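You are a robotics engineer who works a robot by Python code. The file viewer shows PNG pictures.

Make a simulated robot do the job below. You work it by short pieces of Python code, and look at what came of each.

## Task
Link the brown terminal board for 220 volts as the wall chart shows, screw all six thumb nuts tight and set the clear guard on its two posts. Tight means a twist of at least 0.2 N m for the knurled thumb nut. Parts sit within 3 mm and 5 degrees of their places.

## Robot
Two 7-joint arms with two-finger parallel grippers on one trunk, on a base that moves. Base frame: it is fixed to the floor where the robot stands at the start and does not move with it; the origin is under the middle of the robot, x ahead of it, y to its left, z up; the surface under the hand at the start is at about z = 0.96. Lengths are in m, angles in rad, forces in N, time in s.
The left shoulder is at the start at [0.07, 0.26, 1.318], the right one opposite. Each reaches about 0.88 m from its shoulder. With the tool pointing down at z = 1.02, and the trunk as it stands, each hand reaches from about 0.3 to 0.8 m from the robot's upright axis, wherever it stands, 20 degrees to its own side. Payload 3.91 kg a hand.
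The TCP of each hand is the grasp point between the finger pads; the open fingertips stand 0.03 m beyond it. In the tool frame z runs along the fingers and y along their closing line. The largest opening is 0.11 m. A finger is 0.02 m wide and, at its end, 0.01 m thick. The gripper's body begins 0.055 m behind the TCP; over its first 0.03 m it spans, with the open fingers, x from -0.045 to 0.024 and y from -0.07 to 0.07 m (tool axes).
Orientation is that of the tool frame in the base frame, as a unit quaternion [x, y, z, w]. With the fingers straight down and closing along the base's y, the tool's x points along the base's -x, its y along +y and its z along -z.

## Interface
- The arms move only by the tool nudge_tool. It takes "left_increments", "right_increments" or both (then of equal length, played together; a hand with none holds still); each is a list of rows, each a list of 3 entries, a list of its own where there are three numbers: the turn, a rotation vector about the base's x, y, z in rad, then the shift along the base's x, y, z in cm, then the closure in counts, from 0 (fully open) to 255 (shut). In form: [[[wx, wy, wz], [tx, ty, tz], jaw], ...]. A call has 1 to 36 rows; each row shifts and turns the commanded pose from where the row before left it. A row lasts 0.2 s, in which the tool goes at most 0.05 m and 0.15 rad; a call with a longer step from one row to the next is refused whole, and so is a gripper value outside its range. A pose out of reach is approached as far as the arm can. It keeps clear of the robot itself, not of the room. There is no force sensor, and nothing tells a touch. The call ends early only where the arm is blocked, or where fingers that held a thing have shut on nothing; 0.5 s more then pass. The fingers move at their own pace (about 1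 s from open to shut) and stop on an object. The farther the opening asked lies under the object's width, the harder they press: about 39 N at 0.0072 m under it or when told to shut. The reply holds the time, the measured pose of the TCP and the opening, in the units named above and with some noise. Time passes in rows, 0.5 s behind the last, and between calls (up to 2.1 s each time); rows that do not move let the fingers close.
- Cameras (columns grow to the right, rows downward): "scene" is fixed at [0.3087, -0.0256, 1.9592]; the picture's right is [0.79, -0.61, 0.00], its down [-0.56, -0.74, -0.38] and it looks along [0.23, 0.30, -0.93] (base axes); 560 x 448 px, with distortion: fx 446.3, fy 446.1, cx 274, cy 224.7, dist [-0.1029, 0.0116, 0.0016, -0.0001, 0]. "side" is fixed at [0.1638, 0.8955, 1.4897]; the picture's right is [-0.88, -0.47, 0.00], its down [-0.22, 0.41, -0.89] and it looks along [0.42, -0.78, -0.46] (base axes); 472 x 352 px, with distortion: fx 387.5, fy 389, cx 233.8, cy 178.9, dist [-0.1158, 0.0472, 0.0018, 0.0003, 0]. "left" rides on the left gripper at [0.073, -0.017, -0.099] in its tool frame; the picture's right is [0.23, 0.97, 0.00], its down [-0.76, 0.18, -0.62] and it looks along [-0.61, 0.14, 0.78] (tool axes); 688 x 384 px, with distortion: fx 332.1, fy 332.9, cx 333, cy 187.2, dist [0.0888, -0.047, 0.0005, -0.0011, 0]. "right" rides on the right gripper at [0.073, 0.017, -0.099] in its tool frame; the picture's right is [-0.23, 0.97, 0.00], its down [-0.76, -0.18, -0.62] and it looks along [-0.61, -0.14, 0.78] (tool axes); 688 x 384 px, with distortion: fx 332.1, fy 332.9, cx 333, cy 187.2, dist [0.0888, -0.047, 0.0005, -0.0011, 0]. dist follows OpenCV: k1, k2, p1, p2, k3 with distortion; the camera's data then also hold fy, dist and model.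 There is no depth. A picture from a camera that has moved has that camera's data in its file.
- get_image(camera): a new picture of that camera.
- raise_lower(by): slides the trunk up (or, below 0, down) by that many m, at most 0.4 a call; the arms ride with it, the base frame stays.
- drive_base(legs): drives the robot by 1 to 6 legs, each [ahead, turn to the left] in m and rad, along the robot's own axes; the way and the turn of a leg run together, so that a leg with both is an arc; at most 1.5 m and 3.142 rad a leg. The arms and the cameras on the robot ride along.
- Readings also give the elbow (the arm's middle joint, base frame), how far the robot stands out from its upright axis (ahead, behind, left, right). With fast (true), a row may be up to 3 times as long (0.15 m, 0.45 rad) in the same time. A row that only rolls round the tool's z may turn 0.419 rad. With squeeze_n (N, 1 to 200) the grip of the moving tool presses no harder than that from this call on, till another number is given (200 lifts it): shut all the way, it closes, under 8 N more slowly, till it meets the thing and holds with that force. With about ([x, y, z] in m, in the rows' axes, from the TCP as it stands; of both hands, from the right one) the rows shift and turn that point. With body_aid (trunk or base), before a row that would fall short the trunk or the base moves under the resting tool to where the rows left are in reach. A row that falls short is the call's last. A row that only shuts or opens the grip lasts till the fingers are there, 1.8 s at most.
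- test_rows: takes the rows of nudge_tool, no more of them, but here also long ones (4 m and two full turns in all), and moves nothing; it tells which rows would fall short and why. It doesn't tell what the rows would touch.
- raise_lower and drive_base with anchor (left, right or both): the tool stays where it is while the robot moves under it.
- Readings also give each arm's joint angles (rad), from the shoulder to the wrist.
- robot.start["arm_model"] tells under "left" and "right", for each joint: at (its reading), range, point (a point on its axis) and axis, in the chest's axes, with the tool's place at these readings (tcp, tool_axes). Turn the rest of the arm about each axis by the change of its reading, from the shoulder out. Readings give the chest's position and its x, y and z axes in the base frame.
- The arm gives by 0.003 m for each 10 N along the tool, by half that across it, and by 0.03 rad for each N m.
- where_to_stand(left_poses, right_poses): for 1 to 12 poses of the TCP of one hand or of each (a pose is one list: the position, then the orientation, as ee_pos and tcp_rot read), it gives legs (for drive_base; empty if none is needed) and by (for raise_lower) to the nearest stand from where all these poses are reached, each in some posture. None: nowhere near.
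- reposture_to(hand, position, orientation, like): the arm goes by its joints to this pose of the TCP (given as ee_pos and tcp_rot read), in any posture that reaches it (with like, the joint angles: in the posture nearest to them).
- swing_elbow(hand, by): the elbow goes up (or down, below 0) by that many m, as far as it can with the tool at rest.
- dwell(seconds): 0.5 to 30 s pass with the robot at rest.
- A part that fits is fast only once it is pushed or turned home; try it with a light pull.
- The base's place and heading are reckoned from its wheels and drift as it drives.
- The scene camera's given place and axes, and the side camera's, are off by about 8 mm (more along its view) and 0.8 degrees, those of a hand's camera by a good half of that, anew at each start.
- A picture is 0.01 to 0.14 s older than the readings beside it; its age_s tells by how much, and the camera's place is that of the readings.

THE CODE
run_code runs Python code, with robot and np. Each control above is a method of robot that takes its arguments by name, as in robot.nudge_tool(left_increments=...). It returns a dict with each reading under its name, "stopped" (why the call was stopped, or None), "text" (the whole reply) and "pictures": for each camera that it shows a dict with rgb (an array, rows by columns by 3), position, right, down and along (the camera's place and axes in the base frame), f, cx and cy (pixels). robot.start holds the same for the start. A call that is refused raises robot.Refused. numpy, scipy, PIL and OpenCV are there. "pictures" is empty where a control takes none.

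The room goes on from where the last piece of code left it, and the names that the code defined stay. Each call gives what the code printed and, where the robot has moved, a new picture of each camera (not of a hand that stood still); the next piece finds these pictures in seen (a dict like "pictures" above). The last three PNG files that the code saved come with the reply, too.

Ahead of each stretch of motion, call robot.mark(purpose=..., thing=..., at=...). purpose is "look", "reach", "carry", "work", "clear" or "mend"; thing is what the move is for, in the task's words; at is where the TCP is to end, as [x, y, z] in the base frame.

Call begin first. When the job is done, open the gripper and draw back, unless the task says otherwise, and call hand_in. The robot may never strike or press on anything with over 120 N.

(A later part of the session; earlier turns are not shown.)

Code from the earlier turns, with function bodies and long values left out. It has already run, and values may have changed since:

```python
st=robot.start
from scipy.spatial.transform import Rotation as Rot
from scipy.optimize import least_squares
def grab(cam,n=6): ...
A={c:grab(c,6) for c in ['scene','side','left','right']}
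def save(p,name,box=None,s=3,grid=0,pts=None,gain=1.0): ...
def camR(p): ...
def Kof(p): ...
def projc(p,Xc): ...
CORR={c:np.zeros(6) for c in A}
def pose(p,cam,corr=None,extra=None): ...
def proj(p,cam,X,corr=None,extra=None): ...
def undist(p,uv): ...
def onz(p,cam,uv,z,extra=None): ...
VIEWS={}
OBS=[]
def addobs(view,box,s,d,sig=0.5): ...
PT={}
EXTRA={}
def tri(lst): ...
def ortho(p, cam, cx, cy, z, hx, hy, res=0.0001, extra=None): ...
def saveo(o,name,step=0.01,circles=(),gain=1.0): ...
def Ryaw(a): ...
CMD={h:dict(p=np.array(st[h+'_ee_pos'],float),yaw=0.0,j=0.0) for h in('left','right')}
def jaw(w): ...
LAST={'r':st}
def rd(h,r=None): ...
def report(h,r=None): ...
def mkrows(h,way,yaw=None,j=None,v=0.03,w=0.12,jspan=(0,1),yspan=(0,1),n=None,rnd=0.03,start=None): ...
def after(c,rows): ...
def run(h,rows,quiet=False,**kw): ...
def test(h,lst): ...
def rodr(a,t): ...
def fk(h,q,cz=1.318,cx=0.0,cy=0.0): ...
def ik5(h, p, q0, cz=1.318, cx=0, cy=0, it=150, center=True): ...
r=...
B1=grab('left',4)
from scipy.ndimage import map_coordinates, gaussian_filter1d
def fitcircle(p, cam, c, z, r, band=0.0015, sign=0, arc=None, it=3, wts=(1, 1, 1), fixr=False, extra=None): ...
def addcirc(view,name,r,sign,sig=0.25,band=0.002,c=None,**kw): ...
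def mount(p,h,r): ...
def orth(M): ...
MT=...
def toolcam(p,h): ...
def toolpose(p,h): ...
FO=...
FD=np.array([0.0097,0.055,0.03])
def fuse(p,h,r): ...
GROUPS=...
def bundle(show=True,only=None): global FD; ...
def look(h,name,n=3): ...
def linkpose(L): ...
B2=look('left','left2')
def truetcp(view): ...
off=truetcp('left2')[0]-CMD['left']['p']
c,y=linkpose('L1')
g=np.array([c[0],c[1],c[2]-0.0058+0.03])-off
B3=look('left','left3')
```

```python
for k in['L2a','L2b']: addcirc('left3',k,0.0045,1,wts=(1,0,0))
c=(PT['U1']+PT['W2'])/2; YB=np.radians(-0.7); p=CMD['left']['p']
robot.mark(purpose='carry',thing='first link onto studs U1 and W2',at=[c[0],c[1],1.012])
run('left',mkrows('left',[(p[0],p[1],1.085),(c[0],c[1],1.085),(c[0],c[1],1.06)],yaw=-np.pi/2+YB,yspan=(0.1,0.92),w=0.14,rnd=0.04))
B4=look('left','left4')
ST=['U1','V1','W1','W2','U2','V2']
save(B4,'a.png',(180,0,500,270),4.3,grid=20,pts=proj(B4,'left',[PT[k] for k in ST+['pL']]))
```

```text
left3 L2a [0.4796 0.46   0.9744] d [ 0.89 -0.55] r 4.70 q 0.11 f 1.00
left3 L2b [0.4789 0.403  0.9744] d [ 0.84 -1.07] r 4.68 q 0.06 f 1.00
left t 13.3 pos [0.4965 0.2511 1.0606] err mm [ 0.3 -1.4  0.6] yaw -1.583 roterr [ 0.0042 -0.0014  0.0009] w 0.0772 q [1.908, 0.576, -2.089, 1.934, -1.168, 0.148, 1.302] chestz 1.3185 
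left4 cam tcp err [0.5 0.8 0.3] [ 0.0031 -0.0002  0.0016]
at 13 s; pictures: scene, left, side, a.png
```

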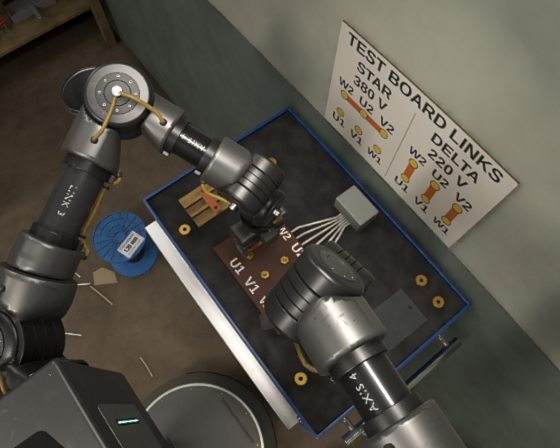

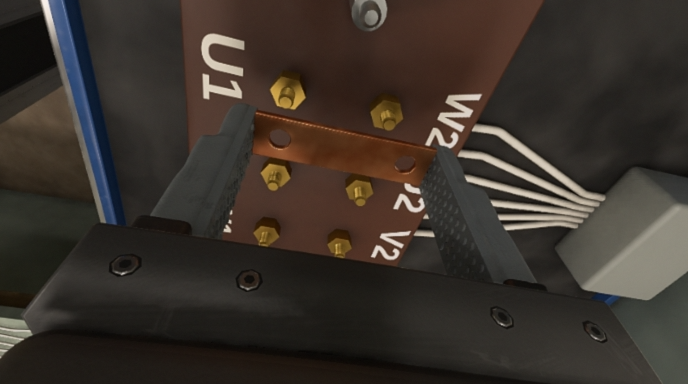

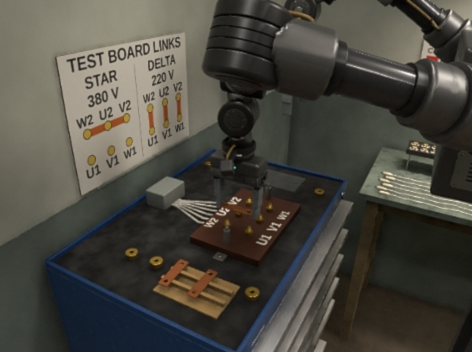

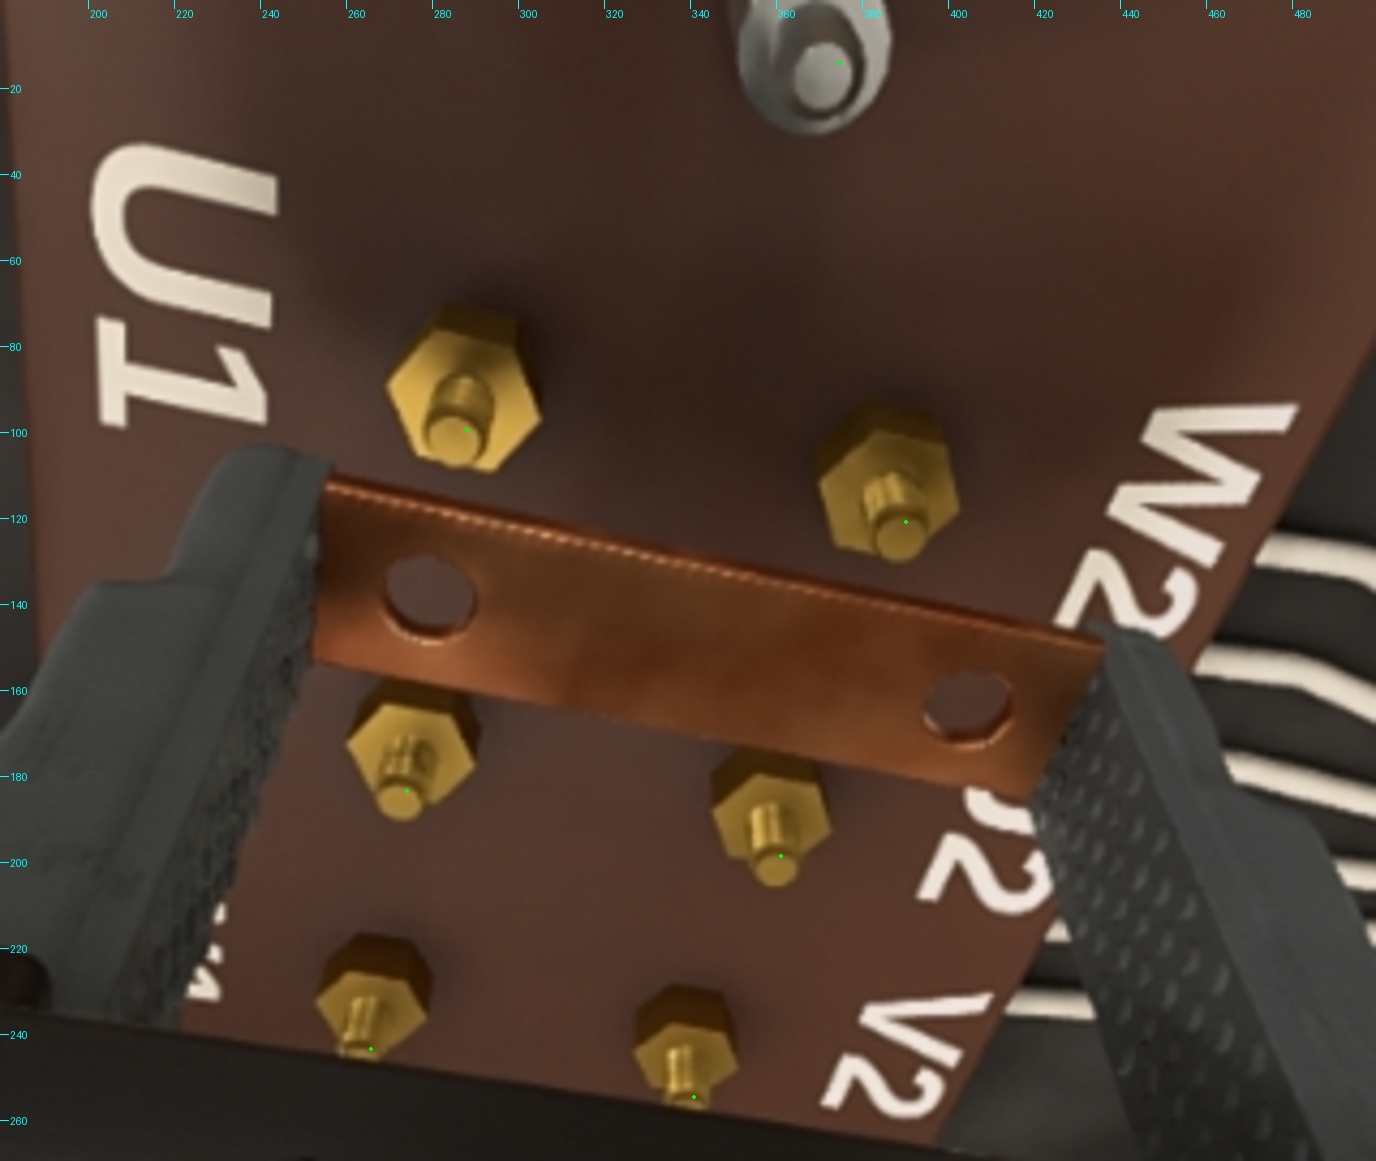

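```python
def fithex(p,cam,c,z,ap=0.009,band=0.002,it=3,extra=None,hide=None):
    c=np.array(c[:2],float); g=np.asarray(p['rgb'],float)@np.array([.5,.5,0])
    N=[];Tt=[]
    for k in range(6):
        a=YB+np.pi/6+k*np.pi/3; n=np.array([np.cos(a),np.sin(a)])
        for s in np.linspace(-0.0038,0.0038,9): N.append(n); Tt.append(s*np.array([-n[1],n[0]]))
    N=np.array(N);Tt=np.array(Tt)
    for k in range(it):
        rr=np.linspace(ap-band,ap+band,61); XY=c+Tt[:,None,:]+N[:,None,:]*rr[None,:,None]
        uv=proj(p,cam,np.c_[XY.reshape(-1,2),np.full(XY.size//2,z)],None,extra)
        v=map_coordinates(g,[uv[:,1],uv[:,0]],order=3,mode='nearest').reshape(len(N),-1)
        d=-gaussian_filter1d(v,2,axis=1,order=1); i=d.argmax(1); w=d.max(1); ok=(i>1)&(i<59)&(w>0.25*np.median(w))
        E=(c+Tt+N*rr[i][:,None])[ok]
        s=least_squares(lambda x:(((E-x[:2])*N[ok]).sum(1)-x[2])*1000,np.r_[c,ap],loss='cauchy',f_scale=0.12,x_scale=0.001)
        c=s.x[:2]; ap=s.x[2]; band=max(band*0.7,0.001)
    return np.r_[c,z],ap,np.median(np.abs(s.fun)),ok.mean()
def setobs(view,name,uv,sig):
    OBS[:]=[o for o in OBS if not(o[0]==view and o[1]==name)]; OBS.append((view,name,np.array(uv),sig))
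def addhex(view,k,sig=0.2,d=(0,0)):
    p,cam=VIEWS[view]; c0=PT.get('h'+k,PT[k]-[0,0,0.012]); X,ap,q,f=fithex(p,cam,c0[:2]+d,c0[2])
    print(view,'h'+k,X,np.round((X-c0)[:2]*1000,2),'ap %.2f q %.2f f %.2f'%(ap*1000,q,f))
    if q<0.15 and abs(ap-0.009)<0.0005: setobs(view,'h'+k,proj(p,cam,X)[0],sig)
for k in ST: addhex('left4',k,d=(-0.0013,-0.0015))
for k in ['U1','V1','W1','U2','V2']: addhex('left0',k)
for k in ['U1','W2']: addhex('left1',k)
for k in ['W2','U2','V2']: addhex('right0',k)
from scipy import ndimage as ni
def letters(p,cam,z=None):
    z=PT['cNL'][2] if z is None else z; out=[]
    for cx in(0.431,0.563):
        img,xs,ys=ortho(p,cam,cx,0.196,z,0.02,0.09,0.0002); b=img[...,2]
        hi=ni.maximum_filter(b,31); lo=ni.minimum_filter(np.where(b>1,b,255),31); m=(b>(hi+lo)/2)&(hi>120)&(hi-lo>60)
        lab,n=ni.label(m)
        for i in range(1,n+1):
            rr,cc=np.nonzero(lab==i); ar=len(rr)*0.04
            if ar>70: out.append((xs[rr].mean(),ys[cc].mean(),ar,np.ptp(rr)*0.2,np.ptp(cc)*0.2))
    return np.array(out)
for v in['left0','right0','left4']: print(v); print(letters(*VIEWS[v]))
```

```text
left4 hU1 [0.4671 0.2507 0.9844] [-1.26 -1.95] ap 8.51 q 0.03 f 0.91
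left4 hV1 [0.4665 0.1937 0.9844] [-0.69 -2.61] ap 8.51 q 0.04 f 0.85
left4 hW1 [0.4659 0.1367 0.9844] [-1.41 -3.58] ap 8.52 q 0.06 f 0.94
left4 hW2 [0.5243 0.2499 0.9844] [ 0.21 -2.51] ap 8.50 q 0.07 f 1.00
left4 hU2 [0.5236 0.1928 0.9844] [ 0.25 -3.09] ap 8.51 q 0.04 f 0.89
left4 hV2 [0.5229 0.1358 0.9844] [-0.17 -4.16] ap 8.54 q 0.08 f 1.00
left0 hU1 [0.4692 0.2521 0.9844] [ 0.84 -0.47] ap 8.53 q 0.09 f 1.00
left0 hV1 [0.4685 0.1958 0.9844] [ 1.31 -0.47] ap 8.46 q 0.10 f 0.93
left0 hW1 [0.4678 0.1394 0.9844] [ 0.49 -0.88] ap 8.50 q 0.08 f 0.91
left0 hU2 [0.5249 0.1952 0.9844] [ 1.52 -0.78] ap 8.48 q 0.10 f 0.87
left0 hV2 [0.5242 0.1388 0.9844] [ 1.04 -1.09] ap 8.39 q 0.13 f 0.94
left1 hU1 [0.469  0.2521 0.9844] [ 0.61 -0.5 ] ap 8.44 q 0.06 f 0.87
left1 hW2 [0.5256 0.2515 0.9844] [ 1.52 -0.92] ap 8.46 q 0.10 f 0.93
right0 hW2 [0.5254 0.2534 0.9844] [1.31 0.9 ] ap 8.47 q 0.11 f 0.96
right0 hU2 [0.5247 0.1968 0.9844] [1.31 0.87] ap 8.48 q 0.09 f 1.00
right0 hV2 [0.5241 0.1405 0.9844] [0.95 0.57] ap 8.60 q 0.04 f 1.00
left0
[[  0.4316   0.2619 222.52    22.      18.8   ]
 [  0.431    0.2421 151.12    21.4     14.4   ]
 [  0.4324   0.2057 190.08    22.      19.8   ]
 [  0.4301   0.1865 155.52    21.8     14.8   ]
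 [  0.431    0.1481 242.48    18.4     24.    ]
 [  0.5646   0.203  199.92    21.8     18.8   ]
 [  0.5657   0.1841 187.64    22.2     15.4   ]
 [  0.5665   0.1479 187.      21.8     19.4   ]
 [  0.5649   0.1288 193.16    22.2     15.    ]]
right0
[[  0.5644   0.2063 199.28    22.4     19.2   ]
 [  0.5668   0.1484 193.56    22.2     19.6   ]
 [  0.5653   0.1295 202.52    22.6     15.4   ]
 [  0.5674   0.2598 284.4     18.8     24.4   ]
 [  0.5666   0.2402 153.76    18.8     13.2   ]
 [  0.56     0.1859 104.44    11.6     15.2   ]]
left4
[[  0.4298   0.2604 209.88    21.6     18.8   ]
 [  0.4292   0.2406 142.      21.2     14.4   ]
 [  0.565    0.1818 173.64    21.8     14.8   ]
 [  0.5661   0.1451 183.44    21.6     20.4   ]
 [  0.5646   0.1259 186.2     22.      15.    ]
 [  0.5669   0.2573 236.2     18.6     24.6   ]
 [  0.5658   0.2379 125.8     18.8     12.8   ]]
at 13 s; pictures: none, as the robot has not moved
```

```python
def addhex(view,k,sig=0.15,d=(0,0),pr=False):
    p,cam=VIEWS[view]; c0=PT.get('h'+k,PT[k]-[0,0,0.012]); X,ap,q,f=fithex(p,cam,c0[:2]+d,c0[2],ap=0.0085)
    ok=q<0.15 and abs(ap-0.0085)<0.0004
    if pr or not ok: print(view,'h'+k,X,np.round((X-c0)[:2]*1000,2),'ap %.2f q %.2f f %.2f'%(ap*1000,q,f),ok)
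    if ok: setobs(view,'h'+k,proj(p,cam,X)[0],sig)
for k in ST: addhex('left4',k,d=(-0.0005,-0.0028))
for k in ['U1','V1','W1','U2','V2']: addhex('left0',k)
for k in ['U1','W2']: addhex('left1',k)
for k in ['W2','U2','V2']: addhex('right0',k)
LET=dict(tU1a=(0.431,0.261,21.8,18.8),tU1b=(0.430,0.241,21.3,14.4),tV1a=(0.432,0.205,22,19.8),tV1b=(0.430,0.186,21.6,14.6),tW1a=(0.431,0.148,18.6,24.4),tW1b=(0.430,0.128,18.4,12.6),tW2a=(0.567,0.258,18.7,24.5),tW2b=(0.566,0.239,18.8,13),tU2a=(0.5645,0.203,21.8,18.8),tU2b=(0.565,0.183,22,15.1),tV2a=(0.566,0.147,21.8,19.8),tV2b=(0.565,0.128,22.2,15.1))
def addletters(view,skip=(),sig=0.2):
    p,cam=VIEWS[view]; z=PT['cNL'][2]; got=[]
    for x,y,ar,a,b in letters(p,cam,z):
        for k,(x0,y0,a0,b0) in LET.items():
            if k not in skip and np.hypot(x-x0,y-y0)<0.006 and abs(a-a0)<0.7 and abs(b-b0)<0.7: setobs(view,k,proj(p,cam,[x,y,z])[0],sig); got.append(k)
    return got
print(addletters('left0',['tW1a']),addletters('right0',['tU2a']),addletters('left4',['tU2b','tW2b','tW2a']))
GROUPS[3]=GROUPS[3]+list(LET); GROUPS.append(['h'+k for k in ST])
addobs('left4',(180,0),4.3,dict(U1=(453,439),W2=(900,537),V1=(401,802),U2=(776,868),pL=(823,75)),0.3)
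OBS[:]=[o for o in OBS if not(o[0]=='left0' and o[1]=='W2')]
def cons(X,idx):
    g=lambda k:X[idx[k],:2]; r=[]
    for k in ST: r.append((g(k)-g('h'+k))/0.00005)
    H=np.array([g('h'+k) for k in ST]); G=np.array([(-.5,1),(-.5,0),(-.5,-1),(.5,1),(.5,0),(.5,-1)])
    z=(H-H.mean(0))@[1,1j]; w=G@[1,1j]; a=(z*w.conj()).sum()/(abs(w)**2).sum(); e=z-a*w
    r+= [e.real/0.00005,e.imag/0.00005]
    for L in('L1','L2','L3'): r.append([(np.linalg.norm(g(L+'a')-g(L+'b'))-abs(a))/0.00005])
    r.append(((g('pL')+g('pR'))/2-H.mean(0))/0.0002)
    return np.concatenate(r)
def bundle(show=True,only=None,last=3):
    global FD
    cams=['scene','side','left','right']; cnt={}
    for v,k,uv,s in OBS: cnt.setdefault(k,set()).add(v)
    names=[k for k in cnt if len(cnt[k])>=2]; idx={k:i for i,k in enumerate(names)}
    byv={v:[o for o in OBS if o[0]==v and o[1] in idx] for v in VIEWS}
    hv=[v for v in VIEWS if VIEWS[v][1] in('left','right') and byv[v]]; X0=[]
    for k in names:
        if k in PT: X0.append(PT[k])
        else:
            v,_,uv,_=[o for o in OBS if o[1]==k][0]; X0.append(onz(*VIEWS[v],uv,0.98)[0])
    x0=np.r_[np.concatenate([CORR[c] for c in cams]),FD,np.concatenate([EXTRA.get(v,np.zeros(6)) for v in hv]),np.ravel(X0)]
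    pre={v:([idx[o[1]] for o in os_],np.array([o[2] for o in os_]),np.array([o[3] for o in os_])[:,None]) for v,os_ in byv.items() if os_}
    tc={h:toolcam(A[h],h) for h in FO}
    def unpack(x): return {c:x[6*i:6*i+6] for i,c in enumerate(cams)},{v:x[27+6*i:33+6*i] for i,v in enumerate(hv)},x[27+6*len(hv):].reshape(-1,3),x[24:27]
    def res(x,det=False):
        C,E,X,fd=unpack(x); r=[]; D={}
        for v,(ii,uv,sg) in pre.items():
            p,c=VIEWS[v]; e=proj(p,c,X[ii],C[c],E.get(v))-uv; D[v]=(byv[v],e); r.append((e/sg).ravel())
        for h in FO:
            e=proj(tc[h],h,np.sign([f[0] for f in FO[h]])*fd,C[h])-np.array([f[1] for f in FO[h]]); r.append(e.ravel()/0.4)
            if det: print('fingers',h,np.round(e.ravel(),1))
        r.append((fd-[0.01,0.055,0.03])/[0.0005,0.0003,0.0005])
        for c in cams:
            h=c in('left','right'); r.append(C[c][:3]/(0.006 if h else 0.012)); r.append(C[c][3:]/(0.004 if h else 0.009))
        for v in hv: r.append(E[v][:3]/0.002); r.append(E[v][3:]/0.0007)
        for g in GROUPS:
            z=X[[idx[k] for k in g if k in idx],2]
            if len(z)>1: r.append((z-z.mean())/0.0001)
        r.append(cons(X,idx))
        return D if det else np.concatenate(r)
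    s=least_squares(res,x0,loss='soft_l1',f_scale=2,x_scale=0.001,max_nfev=25)
    C,E,X,FD=unpack(s.x); CORR.update(C); EXTRA.update(E)
    cov=np.linalg.inv(s.jac.T@s.jac); sd=unpack(np.sqrt(np.diag(cov)))
    for k in names: PT[k]=X[idx[k]]
    if show:
        for c in cams[2:]: print(c,C[c],'sd',sd[0][c])
        print('FD',FD)
        for v,(os_,e) in list(res(s.x,True).items())[-last:]: print(v,len(os_),'rms %.2f'%np.sqrt((e**2).mean()),[(o[1],np.round(ee,1)) for o,ee in zip(os_,e) if np.abs(ee).max()>0.8], E.get(v))
        for k in names:
            if only is None or k in only: print(k,PT[k],sd[2][idx[k]])
bundle(only=ST+['hU1','hV2','pL','pR','cNL','nA','L2a','L2b'],last=10)
PITCH=np.linalg.norm(PT['hU1']-PT['hW1'])/2; print('pitch',PITCH)
def heldlink(p,z=0.025):
    tc=toolcam(p,'left'); H=[np.array([0,-PITCH/2]),np.array([0,PITCH/2])]
    for it in range(2):
        F=[fitcircle(tc,'left',c,z,0.0045,0.002,0,wts=(1,0,-1)) for c in H]
        t=pose(tc,'left')[1]; s=PITCH/np.linalg.norm(F[0][0]-F[1][0]); H=[t+(f[0]-t)*s for f in F]; z=H[0][2]
    print('held',H,[(round(f[1]*1000,2),round(f[2],2)) for f in F]); return np.array(H)
H3=heldlink(B3); H4=heldlink(B4)
tp,Rt=truetcp('left4'); print(tp-CMD['left']['p'],(Rot.from_matrix(Rt)*Ryaw(CMD['left']['yaw']).inv()).as_rotvec()); print(tp+H4@Rt.T-np.array([PT['U1'],PT['W2']]))
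saveo(ortho(toolcam(B4,'left'),'left',0,0,H4[0,2],0.02,0.05,0.00007),'a.png',circles=[(h[0],h[1],0.0045) for h in H4],gain=1.6)
```

```text
['tU1a', 'tU1b', 'tV1a', 'tV1b', 'tU2a', 'tU2b', 'tV2a', 'tV2b'] ['tV2a', 'tV2b', 'tW2a', 'tW2b'] ['tU1a', 'tU1b', 'tV2a', 'tV2b']
left [ 0.0018 -0.0007  0.0019 -0.0042 -0.0026 -0.0026] sd [0.0019 0.0019 0.0014 0.0003 0.0005 0.0008]
right [ 0.0058 -0.0041 -0.0039 -0.0046 -0.0018  0.001 ] sd [0.0036 0.0034 0.0016 0.0006 0.0007 0.0008]
FD [0.0096 0.055  0.0305]
fingers left [ 0.3 -0.  -0.1  0.6 -0.2 -0.2 -0.3 -0.3]
fingers right [-0.2 -0.3 -0.4  0.2  0.7  0.4 -0.2 -0.3]
scene0 26 rms 0.24 [('cNL', array([-0.9, -0.2]))] None
side0 33 rms 0.28 [('cFL', array([-0. , -1.1])), ('cNL', array([ 0.1, -0.9]))] None
left0 30 rms 0.37 [('U2', array([-0.2,  1.1])), ('tU1a', array([-0.1,  1.2])), ('tU1b', array([0.2, 1.3]))] [-0.0001  0.0001 -0.     -0.0008  0.0004  0.0015]
right0 21 rms 0.68 [('cFL', array([2.8, 0.5])), ('W2', array([0.3, 1. ])), ('hV2', array([-1.1, -0. ])), ('tV2a', array([ 1.8, -0.3])), ('tV2b', array([ 1.5, -0.3]))] [-0.0007 -0.0001  0.0008  0.0004 -0.0009 -0.0017]
left1 12 rms 0.11 [] [ 0.0008 -0.0001 -0.0017 -0.0001 -0.0003  0.    ]
left2 6 rms 0.11 [] [-0.0002 -0.     -0.0001 -0.0005 -0.0004  0.0004]
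left3 2 rms 0.13 [] [ 0.0001  0.0002  0.0001 -0.0006  0.0007 -0.0005]
left4 15 rms 0.22 [] [ 0.0007  0.0001  0.0003  0.0009  0.0002 -0.0013]
nA [0.387  0.4048 0.9696] [0.0006 0.0005 0.0013]
L2a [0.4785 0.4604 0.974 ] [0.0006 0.0005 0.0011]
L2b [0.4777 0.4038 0.974 ] [0.0006 0.0004 0.0011]
cNL [0.4115 0.3224 0.9769] [0.0008 0.0007 0.0013]
U1 [0.4682 0.2517 0.9951] [0.0006 0.0005 0.0012]
W2 [0.5248 0.251  0.9951] [0.0007 0.0005 0.0012]
V1 [0.4675 0.195  0.9951] [0.0006 0.0006 0.0012]
U2 [0.5241 0.1944 0.9951] [0.0007 0.0006 0.0012]
V2 [0.5235 0.1378 0.9951] [0.0007 0.0007 0.0012]
W1 [0.4669 0.1384 0.9951] [0.0007 0.0007 0.0012]
pR [0.4946 0.0876 1.0193] [0.0008 0.0008 0.0012]
pL [0.4968 0.3031 1.0193] [0.0007 0.0005 0.0012]
hU1 [0.4682 0.2517 0.9838] [0.0006 0.0005 0.0012]
hV2 [0.5235 0.1378 0.9839] [0.0007 0.0007 0.0012]
pitch 0.056626566720710134
held [array([ 0.0002, -0.0277,  0.0255]), array([0.0002, 0.0289, 0.0255])] [(np.float64(4.11), np.float64(0.21)), (np.float64(3.7), np.float64(0.16))]
held [array([ 0.0001, -0.0278,  0.0249]), array([-0.0003,  0.0288,  0.0249])] [(np.float64(4.5), np.float64(0.08)), (np.float64(4.46), np.float64(0.09))]
[ 0.0013 -0.0001 -0.0009] [ 0.0042 -0.0005  0.0017]
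[[0.0016 0.0013 0.039 ]
 [0.0016 0.001  0.039 ]]
at 13 s; pictures: a.png
```

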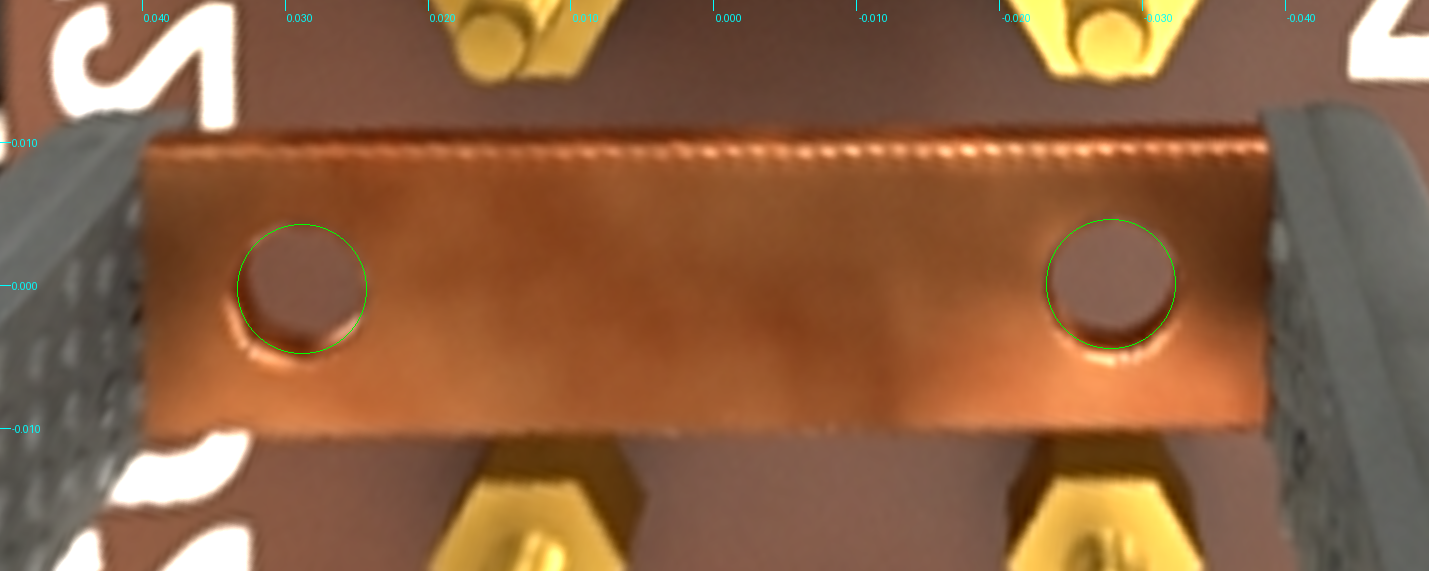

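```python
GROUPS[3]=['cNL','cFL','cFR','cNR']; GROUPS.append(list(LET))
bundle(only=ST+['hU1','cNL','tU1a'],last=10)
PITCH=np.linalg.norm(PT['hU1']-PT['hW1'])/2; d=PT['W2']-PT['U1']; YB=np.arctan2(d[1],d[0]); print('pitch',PITCH,YB)
H4=heldlink(B4); H4[:,0]=H4[:,0].mean()-0.0003
tp,Rt=truetcp('left4'); e=(tp+H4@Rt.T-np.array([PT['U1'],PT['W2']])); print(e)
e=e.mean(0); g=CMD['left']['p']-e+[0,0,0.0065]
run('left',mkrows('left',[g],v=0.012))
B5=look('left','left5')
for k in['V1','U2']: addhex('left5',k,pr=True)
print(addletters('left5'))
save(B5,'a.png',(150,40,530,270),3.8,grid=20,pts=proj(B5,'left',[PT[k] for k in ST+['pL']]),gain=1.4)
```

```text
left [ 0.0007 -0.0039 -0.0002 -0.0036 -0.0024 -0.0033] sd [0.0018 0.0018 0.0013 0.0003 0.0004 0.0008]
right [ 0.0079 -0.0039 -0.0028 -0.0047 -0.001  -0.0001] sd [0.0034 0.003  0.0015 0.0005 0.0006 0.0008]
FD [0.0096 0.0552 0.03  ]
fingers left [ 0.2 -0.2 -0.1  0.4  0.   0.  -0.1 -0. ]
fingers right [ 0.1 -0.2 -0.1  0.3  0.3  0.3 -0.4 -0.5]
scene0 26 rms 0.22 [] None
side0 33 rms 0.20 [] None
left0 30 rms 0.24 [('V1', array([0.3, 0.9])), ('U2', array([-0.1,  1.2]))] [ 0.001   0.0011  0.0006 -0.0002  0.0003  0.0001]
right0 21 rms 0.22 [('W2', array([0.3, 0.8]))] [ 0.0001  0.0005  0.0001  0.     -0.0001  0.0002]
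left1 12 rms 0.14 [] [-0.0006  0.0002 -0.001  -0.     -0.0002 -0.0002]
left2 6 rms 0.11 [] [-0.0007 -0.0004 -0.0004 -0.0001 -0.0008  0.0007]
left3 2 rms 0.03 [] [ 0.0002  0.0002  0.0001  0.0001  0.0002 -0.0002]
left4 15 rms 0.09 [] [ 0.0001 -0.      0.0004  0.0002  0.0005 -0.0004]
cNL [0.4114 0.3221 0.9772] [0.0007 0.0006 0.0012]
U1 [0.4674 0.2527 0.9985] [0.0005 0.0004 0.001 ]
W2 [0.5235 0.252  0.9985] [0.0006 0.0005 0.001 ]
V1 [0.4667 0.1966 0.9985] [0.0006 0.0005 0.001 ]
U2 [0.5228 0.1959 0.9985] [0.0006 0.0005 0.001 ]
V2 [0.5221 0.1398 0.9985] [0.0007 0.0006 0.001 ]
W1 [0.466  0.1405 0.9985] [0.0006 0.0006 0.001 ]
hU1 [0.4674 0.2527 0.9875] [0.0005 0.0004 0.001 ]
tU1a [0.4304 0.262  0.9777] [0.0005 0.0004 0.0011]
pitch 0.05613806646182257 -0.012749592222777108
held [array([ 0.0008, -0.0278,  0.0231]), array([0.0006, 0.0284, 0.0231])] [(np.float64(4.47), np.float64(0.09)), (np.float64(4.42), np.float64(0.09))]
[[0.0018 0.0007 0.0384]
 [0.0018 0.0009 0.0384]]
left t 14.3 pos [0.4942 0.2519 1.0285] err mm [-0.3  0.2  0.4] yaw -1.583 roterr [ 0.0028 -0.      0.0009] w 0.0772 q [1.84, 0.572, -2.101, 1.922, -1.14, 0.084, 1.297] chestz 1.3185 
left5 cam tcp err [-1.3  2.1  1.2] [0.004  0.0004 0.0029]
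left5 hV1 [0.4658 0.1971 0.9875] [-0.95  0.49] ap 8.34 q 0.04 f 0.89 True
left5 hU2 [0.5218 0.1964 0.9875] [-0.99  0.46] ap 8.34 q 0.05 f 0.96 True
['tU1a', 'tW2a']
at 14 s; pictures: scene, left, side, a.png
```

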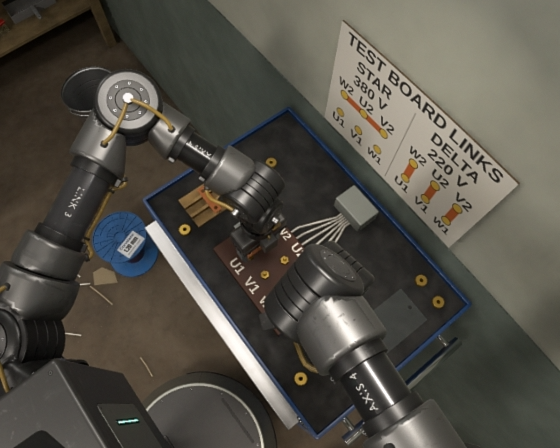

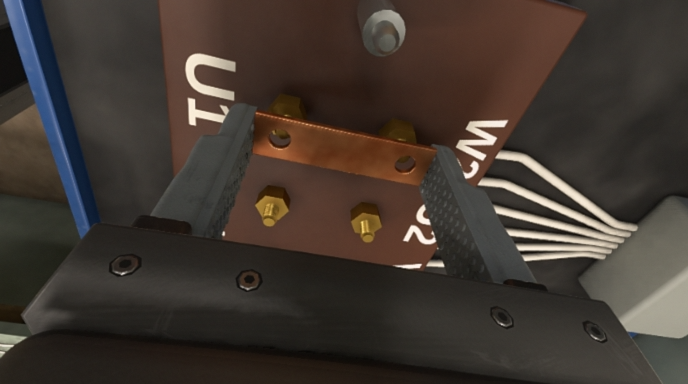

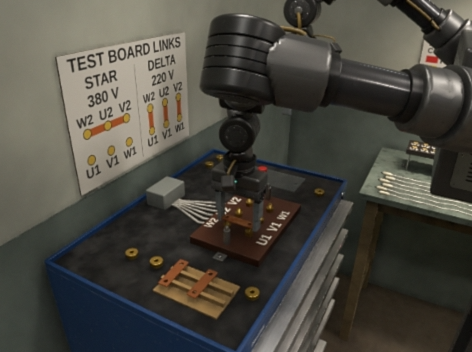

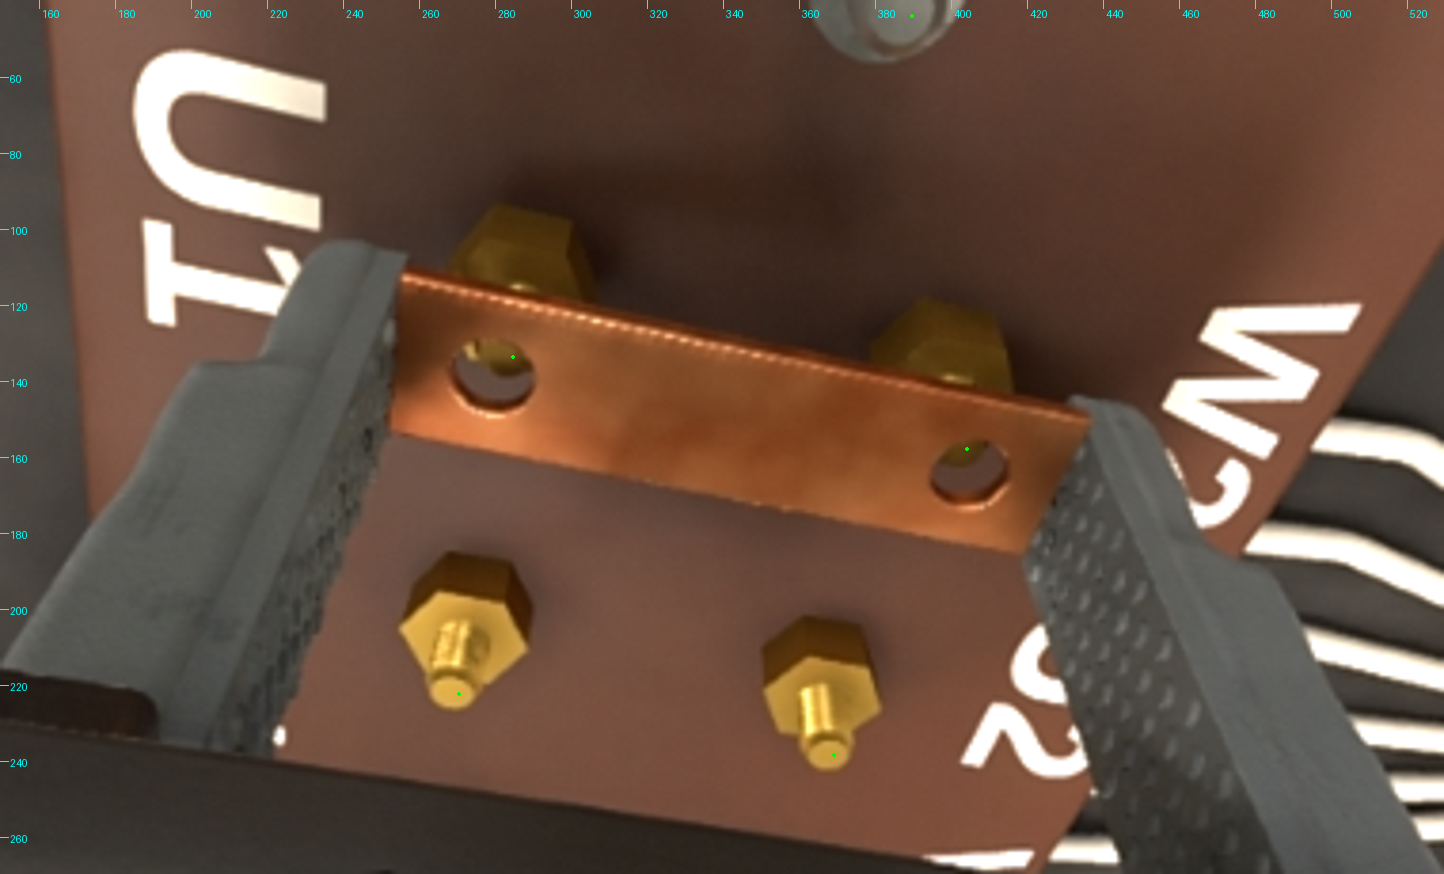

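```python
addobs('left5',(150,40),3.8,dict(V1=(452,692),U2=(827,753)),0.3)
addcirc('left5','pL',0.0025,-1,c=PT['pL']+[-0.001,0.0005,0],band=0.001,sig=0.3)
addcirc('left4','pL',0.0025,-1,band=0.001,sig=0.3)
bundle(only=['U1','W2','pL','hU1'],last=2)
def linkerr(view,H,a,b):
    tp,Rt=truetcp(view); e=tp+H@Rt.T-np.array([PT[a],PT[b]])
    print('true-cmd',np.round((tp-CMD['left']['p'])*1000,2),(Rot.from_matrix(Rt)*Ryaw(CMD['left']['yaw']).inv()).as_rotvec(),'\nholes-studs mm',np.round(e*1000,2)); return e
PITCH=np.linalg.norm(PT['hU1']-PT['hW1'])/2
H5=heldlink(B5,0.023); H5[:,0]=H5[:,0].mean()-0.0002
e=linkerr('left5',H5,'U1','W2')
save(B5,'a.png',(330,0,430,70),10,grid=10,pts=proj(B5,'left',[PT['pL']],None,EXTRA['left5']),gain=1.4)
```

```text
left5 pL [0.4951 0.3037 1.0213] d [ 0.06 -0.33] r 2.52 q 0.03 f 1.00
left4 pL [0.4959 0.3029 1.0213] d [-0.16 -0.67] r 2.53 q 0.03 f 1.00
left [ 0.0007 -0.0041 -0.0001 -0.0036 -0.0024 -0.0034] sd [0.0016 0.0017 0.0012 0.0003 0.0004 0.0008]
right [ 0.0082 -0.0037 -0.0028 -0.0048 -0.001  -0.0002] sd [0.0034 0.0029 0.0015 0.0005 0.0006 0.0008]
FD [0.0096 0.0552 0.03  ]
fingers left [ 0.2 -0.2 -0.2  0.4 -0.  -0.  -0.1 -0.1]
fingers right [ 0.1 -0.2 -0.1  0.3  0.3  0.3 -0.4 -0.5]
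left4 15 rms 0.08 [] [ 0.0002  0.      0.0004  0.      0.0005 -0.0004]
left5 7 rms 0.09 [] [-0.0005 -0.0003  0.0002  0.0007 -0.0002  0.0001]
U1 [0.4671 0.2529 0.9987] [0.0005 0.0004 0.0009]
W2 [0.5232 0.2521 0.9987] [0.0005 0.0004 0.0009]
pL [0.4959 0.3036 1.0214] [0.0005 0.0004 0.0011]
hU1 [0.4671 0.2529 0.9877] [0.0005 0.0004 0.001 ]
held [array([ 0.0011, -0.0278,  0.0228]), array([0.0007, 0.0283, 0.0228])] [(np.float64(4.51), np.float64(0.09)), (np.float64(4.45), np.float64(0.07))]
true-cmd [-0.09  0.92  0.96] [0.0031 0.     0.0024] 
holes-studs mm [[-0.52  0.85  7.57]
 [-0.54  1.02  7.57]]
at 14 s; pictures: a.png
```

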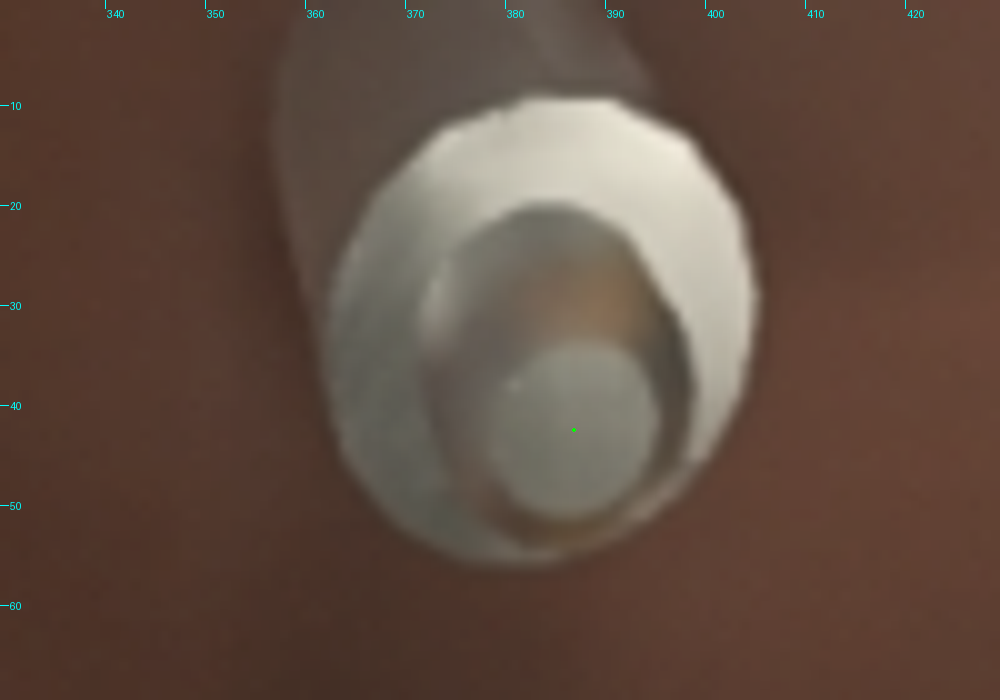

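```python
p=CMD['left']['p']; c=np.array([0.0004,-0.0008,0])
run('left',[[[0,0,0],[0.04,-0.08,-0.15],255],[[0,0,0],[0,0,-0.2],255]]+[[[0,0,0],[0,0,-0.22],255]]*5)
B6=look('left','left6')
for k in['V1','U2']: addhex('left6',k,pr=True)
addcirc('left6','pL',0.0025,-1,band=0.0012,sig=0.3); print(addletters('left6'))
save(B6,'a.png',(150,40,530,270),3.8,grid=20,gain=1.4)
```

```text
left t 16.0 pos [0.4951 0.2511 1.0137] err mm [0.2 0.2 0.1] yaw -1.583 roterr [ 0.0042  0.0014 -0.0005] w 0.0772 q [1.806, 0.565, -2.107, 1.901, -1.126, 0.059, 1.285] chestz 1.3185 
left6 cam tcp err [ 0.8  2.2 -0.5] [ 0.0024 -0.0008  0.0033]
left6 hV1 [0.4662 0.1971 0.9876] [-0.29  0.33] ap 8.34 q 0.04 f 0.94 True
left6 hU2 [0.5222 0.1964 0.9877] [-0.37  0.32] ap 8.32 q 0.05 f 0.96 True
left6 pL [0.4953 0.3037 1.0214] d [-0.58  0.12] r 2.72 q 0.08 f 0.88
['tU1a', 'tW2a']
at 16 s; pictures: scene, left, side, a.png
```

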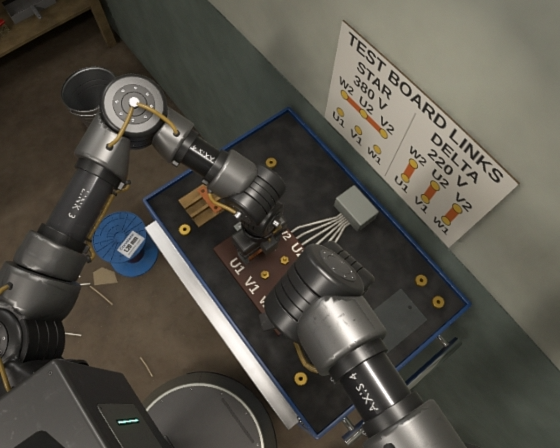

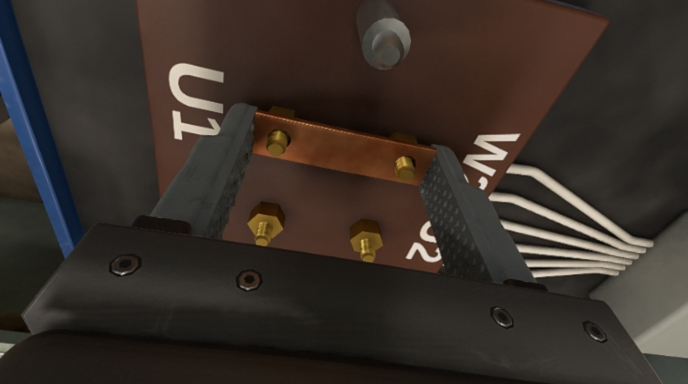

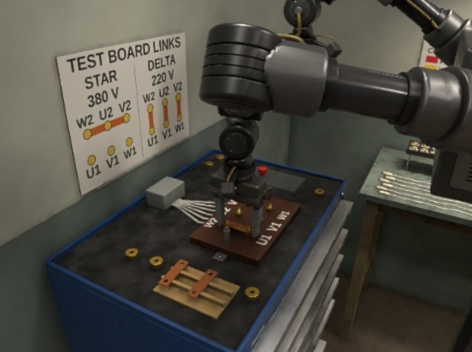

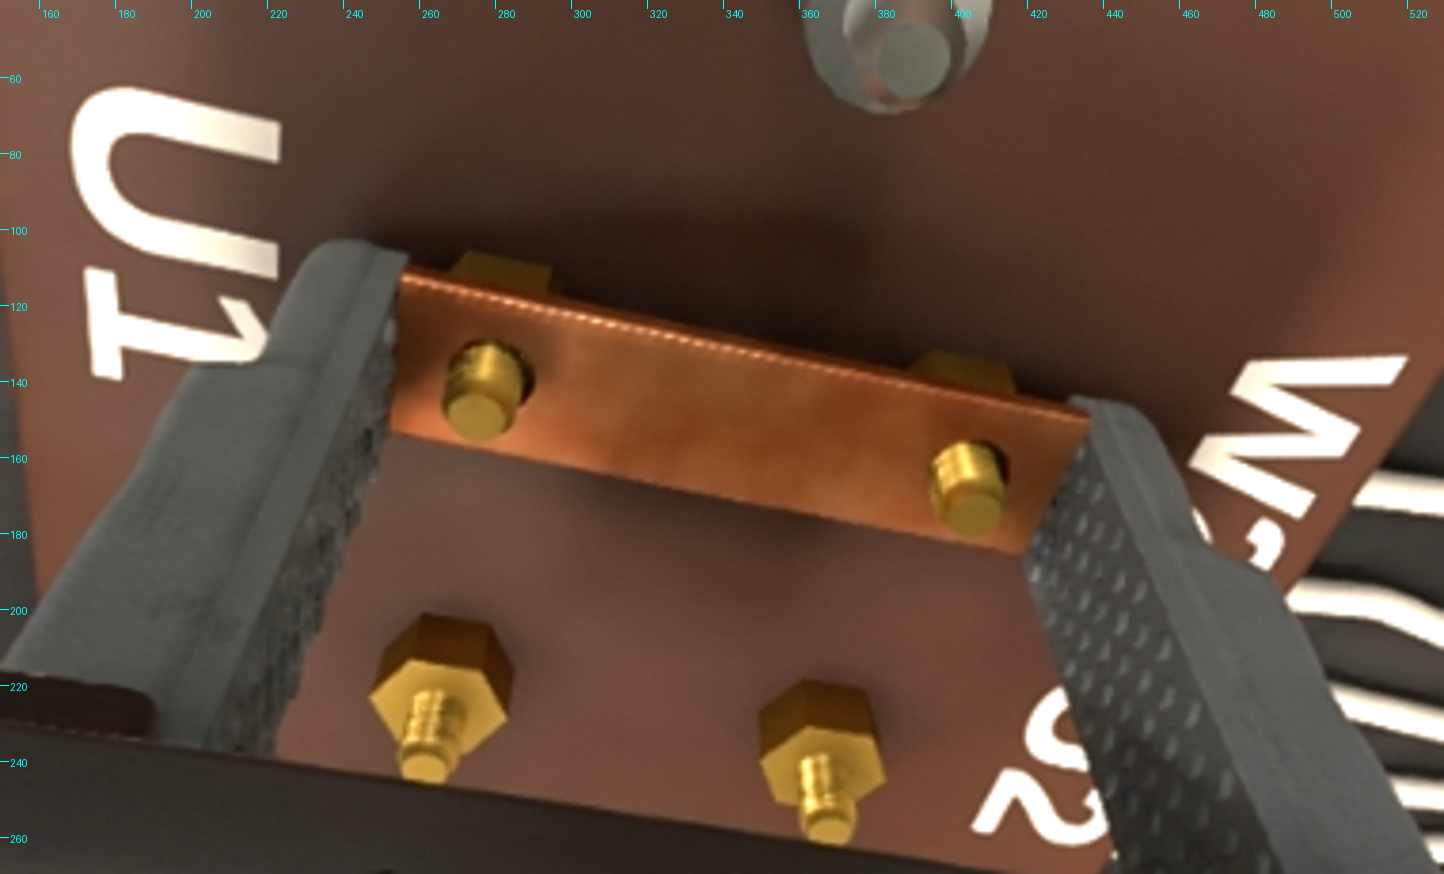

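```python
addobs('left6',(150,40),3.8,dict(U1=(477,418),W2=(971,513)),0.3); setobs('left6','pL',(150+914/3.8-.5,40+60/3.8-.5),0.3)
bundle(only=['U1','L2a','L2b'],last=2); e=linkerr('left6',H5,'U1','W2')
PLACE1=CMD['left']['p']-(PT['U1']+PT['W2'])/2; print(PLACE1)
p=CMD['left']['p']; J=int(jaw(0.094)); c,y=linkpose('L2')
robot.mark(purpose='clear',thing='first link',at=[p[0],p[1],1.06])
run('left',[[[0,0,0],[0,0,0],J]],quiet=True)
robot.mark(purpose='reach',thing='second link',at=[c[0],c[1],1.0])
run('left',mkrows('left',[(p[0],p[1],1.085),(c[0],c[1]-0.001,1.085),(c[0],c[1]-0.001,1.016)],yaw=y-0.002,yspan=(0.2,0.85),w=0.14,rnd=0.04))
B7=look('left','left7')
for k in['L2a','L2b']: addcirc('left7',k,0.0045,1,wts=(1,0,0))
```

```text
left [ 0.0009 -0.0042 -0.0001 -0.0036 -0.0023 -0.0034] sd [0.0015 0.0016 0.0012 0.0003 0.0004 0.0007]
right [ 0.0082 -0.0037 -0.0028 -0.0048 -0.001  -0.0002] sd [0.0033 0.0029 0.0015 0.0005 0.0006 0.0008]
FD [0.0096 0.0552 0.03  ]
fingers left [ 0.2 -0.2 -0.2  0.4 -0.  -0.  -0.1 -0.1]
fingers right [ 0.1 -0.2 -0.1  0.3  0.3  0.3 -0.4 -0.5]
left5 7 rms 0.09 [] [-0.0007 -0.0003  0.0002  0.0006 -0.0001  0.0001]
left6 7 rms 0.14 [] [ 0.0004 -0.0002 -0.0001  0.0002 -0.0001  0.0002]
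L2a [0.4773 0.4595 0.9766] [0.0005 0.0004 0.001 ]
L2b [0.4767 0.4034 0.9766] [0.0005 0.0004 0.001 ]
U1 [0.4671 0.2528 0.9987] [0.0004 0.0004 0.0009]
true-cmd [ 0.73  1.07 -0.01] [ 0.0034 -0.0003  0.0018] 
holes-studs mm [[ 0.76  0.24 -7.89]
 [ 0.79  0.36 -7.82]]
[-0.0002 -0.0016  0.0149]
left t 21.6 pos [0.4764 0.4304 1.0166] err mm [-0.6 -0.1  0.6] yaw -0.013 roterr [0.     0.     0.0031] w 0.0941 q [1.838, 0.986, -2.124, 1.827, -1.215, 0.061, 2.372] chestz 1.3174 
left7 cam tcp err [-0.5  0.3 -0.2] [-0.0039  0.0022  0.0006]
left7 L2a [0.4774 0.4596 0.9766] d [0.02 0.08] r 4.52 q 0.09 f 1.00
left7 L2b [0.4766 0.4037 0.9766] d [-0.08  0.23] r 4.55 q 0.06 f 1.00
at 22 s; pictures: scene, left, side
```

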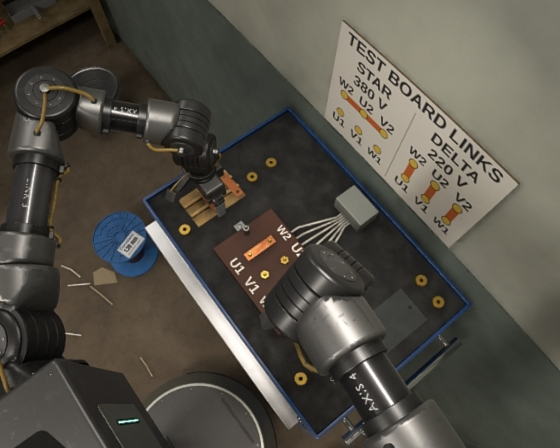

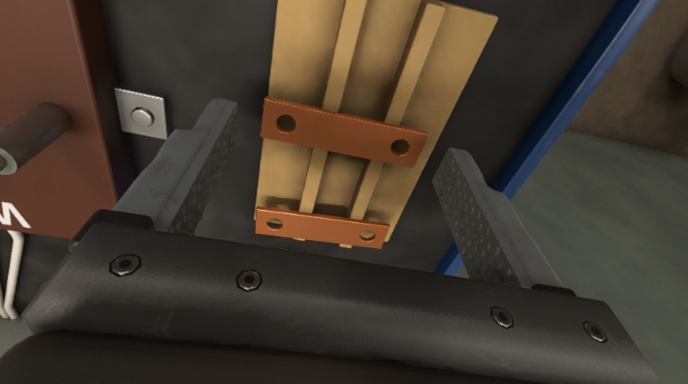

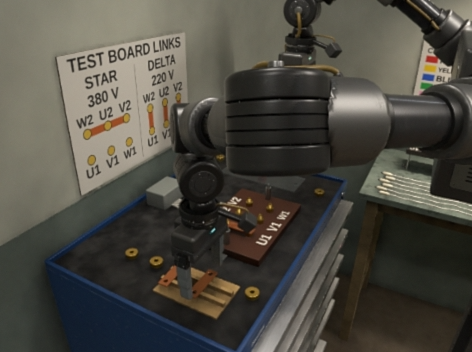

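```python
def run2(rl,rr,**kw):
    n=max(len(rl),len(rr)); pad=lambda r:r+[[[0,0,0],[0,0,0],r[-1][2]]]*(n-len(r))
    rl,rr=pad(rl),pad(rr)
    r=robot.nudge_tool(left_increments=rl,right_increments=rr,**kw); LAST['r']=r
    for h,rows in(('left',rl),('right',rr)): CMD[h]=after(CMD[h],rows); report(h,r)
    if r['stopped']: print(r['text']); raise RuntimeError('stopped')
rr=mkrows('right',[(0.37,-0.18,1.16)])
t=robot.test_rows(right_increments=rr)['text']; print(t); assert 'fall short' not in t
c,y=linkpose('L2')
run('left',mkrows('left',[(c[0]+0.0002,c[1]-0.0005,1.0003)],v=0.008))
SHUT=[[[0,0,0],[0,0,0],255]]
run('left',SHUT,squeeze_n=25)
assert 0.074<LAST['r']['left_width']<0.080
c=(PT['V1']+PT['U2'])/2+[-0.0007,-0.0017,0]; p=CMD['left']['p']
robot.mark(purpose='carry',thing='second link onto studs V1 and U2',at=[c[0],c[1],1.014])
run2(mkrows('left',[(p[0],p[1],1.085),(c[0],c[1],1.085),(c[0],c[1],1.032)],yaw=-np.pi/2+YB-0.001,yspan=(0.1,0.8),w=0.14,rnd=0.04),rr)
B8=look('left','left8')
def pnp(view):
    p,c=VIEWS[view]; os_=[o for o in OBS if o[0]==view and o[1] in PT]
    X=np.array([PT[o[1]] for o in os_]); uv=np.array([o[2] for o in os_]); sg=np.array([o[3] for o in os_])[:,None]
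    s=least_squares(lambda e:np.r_[((proj(p,c,X,None,e)-uv)/sg).ravel(),e[:3]/0.0012,e[3:]/0.0007],np.zeros(6),loss='soft_l1',f_scale=2,x_scale=0.001)
    EXTRA[view]=s.x; e=proj(p,c,X,None,s.x)-uv; print('pnp',view,s.x,[(o[1],list(np.round(q,1).tolist())) for o,q in zip(os_,e)])
for k in['W1','V2']: addhex('left8',k,pr=True)
print(addletters('left8')); pnp('left8')
H8=heldlink(B8,0.023); e=linkerr('left8',H8,'V1','U2')
save(B8,'a.png',(150,0,530,270),3.8,grid=20,pts=proj(B8,'left',[PT[k] for k in ST],None,EXTRA['left8']),gain=1.4)
```

```text
every row is in reach
left t 22.6 pos [0.4776 0.4304 1.    ] err mm [ 0.4 -0.6 -0.3] yaw -0.013 roterr [-0.002   0.      0.0011] w 0.0941 q [1.798, 0.981, -2.126, 1.808, -1.185, 0.04, 2.36] chestz 1.3174 
left t 23.8 pos [0.4778 0.4302 1.0003] err mm [ 0.6 -0.8  0. ] yaw -0.013 roterr [-0.002   0.      0.0011] w 0.077 q [1.801, 0.976, -2.142, 1.806, -1.171, 0.04, 2.361] chestz 1.3189 
left t 28.3 pos [0.4951 0.1939 1.0312] err mm [ 1.4 -0.8 -0.8] yaw -1.585 roterr [0.0028 0.0028 0.0024] w 0.077 q [1.819, 0.438, -2.053, 1.897, -1.148, 0.098, 1.414] chestz 1.3177 
right t 28.3 pos [ 0.3707 -0.1802  1.1594] err mm [ 0.7 -0.2 -0.6] yaw 0.000 roterr [0.002 0.    0.   ] w 0.1099 q [2.173, 0.471, -1.92, 2.419, -1.133, 0.309, -2.791] chestz 1.3177 
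left8 cam tcp err [ 1.2 -1.3 -2. ] [0.0016 0.0016 0.0017]
left8 hW1 [0.4663 0.141  0.9876] [0.58 0.38] ap 8.30 q 0.03 f 0.85 True
left8 hV2 [0.5219 0.1403 0.9877] [0.12 0.32] ap 8.29 q 0.06 f 0.91 True
['tV1a', 'tU2a', 'tW2b']
pnp left8 [-0.0001  0.0002  0.     -0.0004  0.0005  0.0009] [('hW1', [-0.1, 0.0]), ('hV2', [0.1, -0.0])]
held [array([-0.0005, -0.0278,  0.0233]), array([-0.0007,  0.0283,  0.0233])] [(np.float64(4.54), np.float64(0.03)), (np.float64(4.44), np.float64(0.05))]
true-cmd [ 0.84 -0.56 -0.5 ] [0.002  0.0023 0.002 ] 
holes-studs mm [[ 0.31 -2.68  9.54]
 [ 0.33 -2.95  9.48]]
at 28 s; pictures: scene, right, left, side, a.png
```

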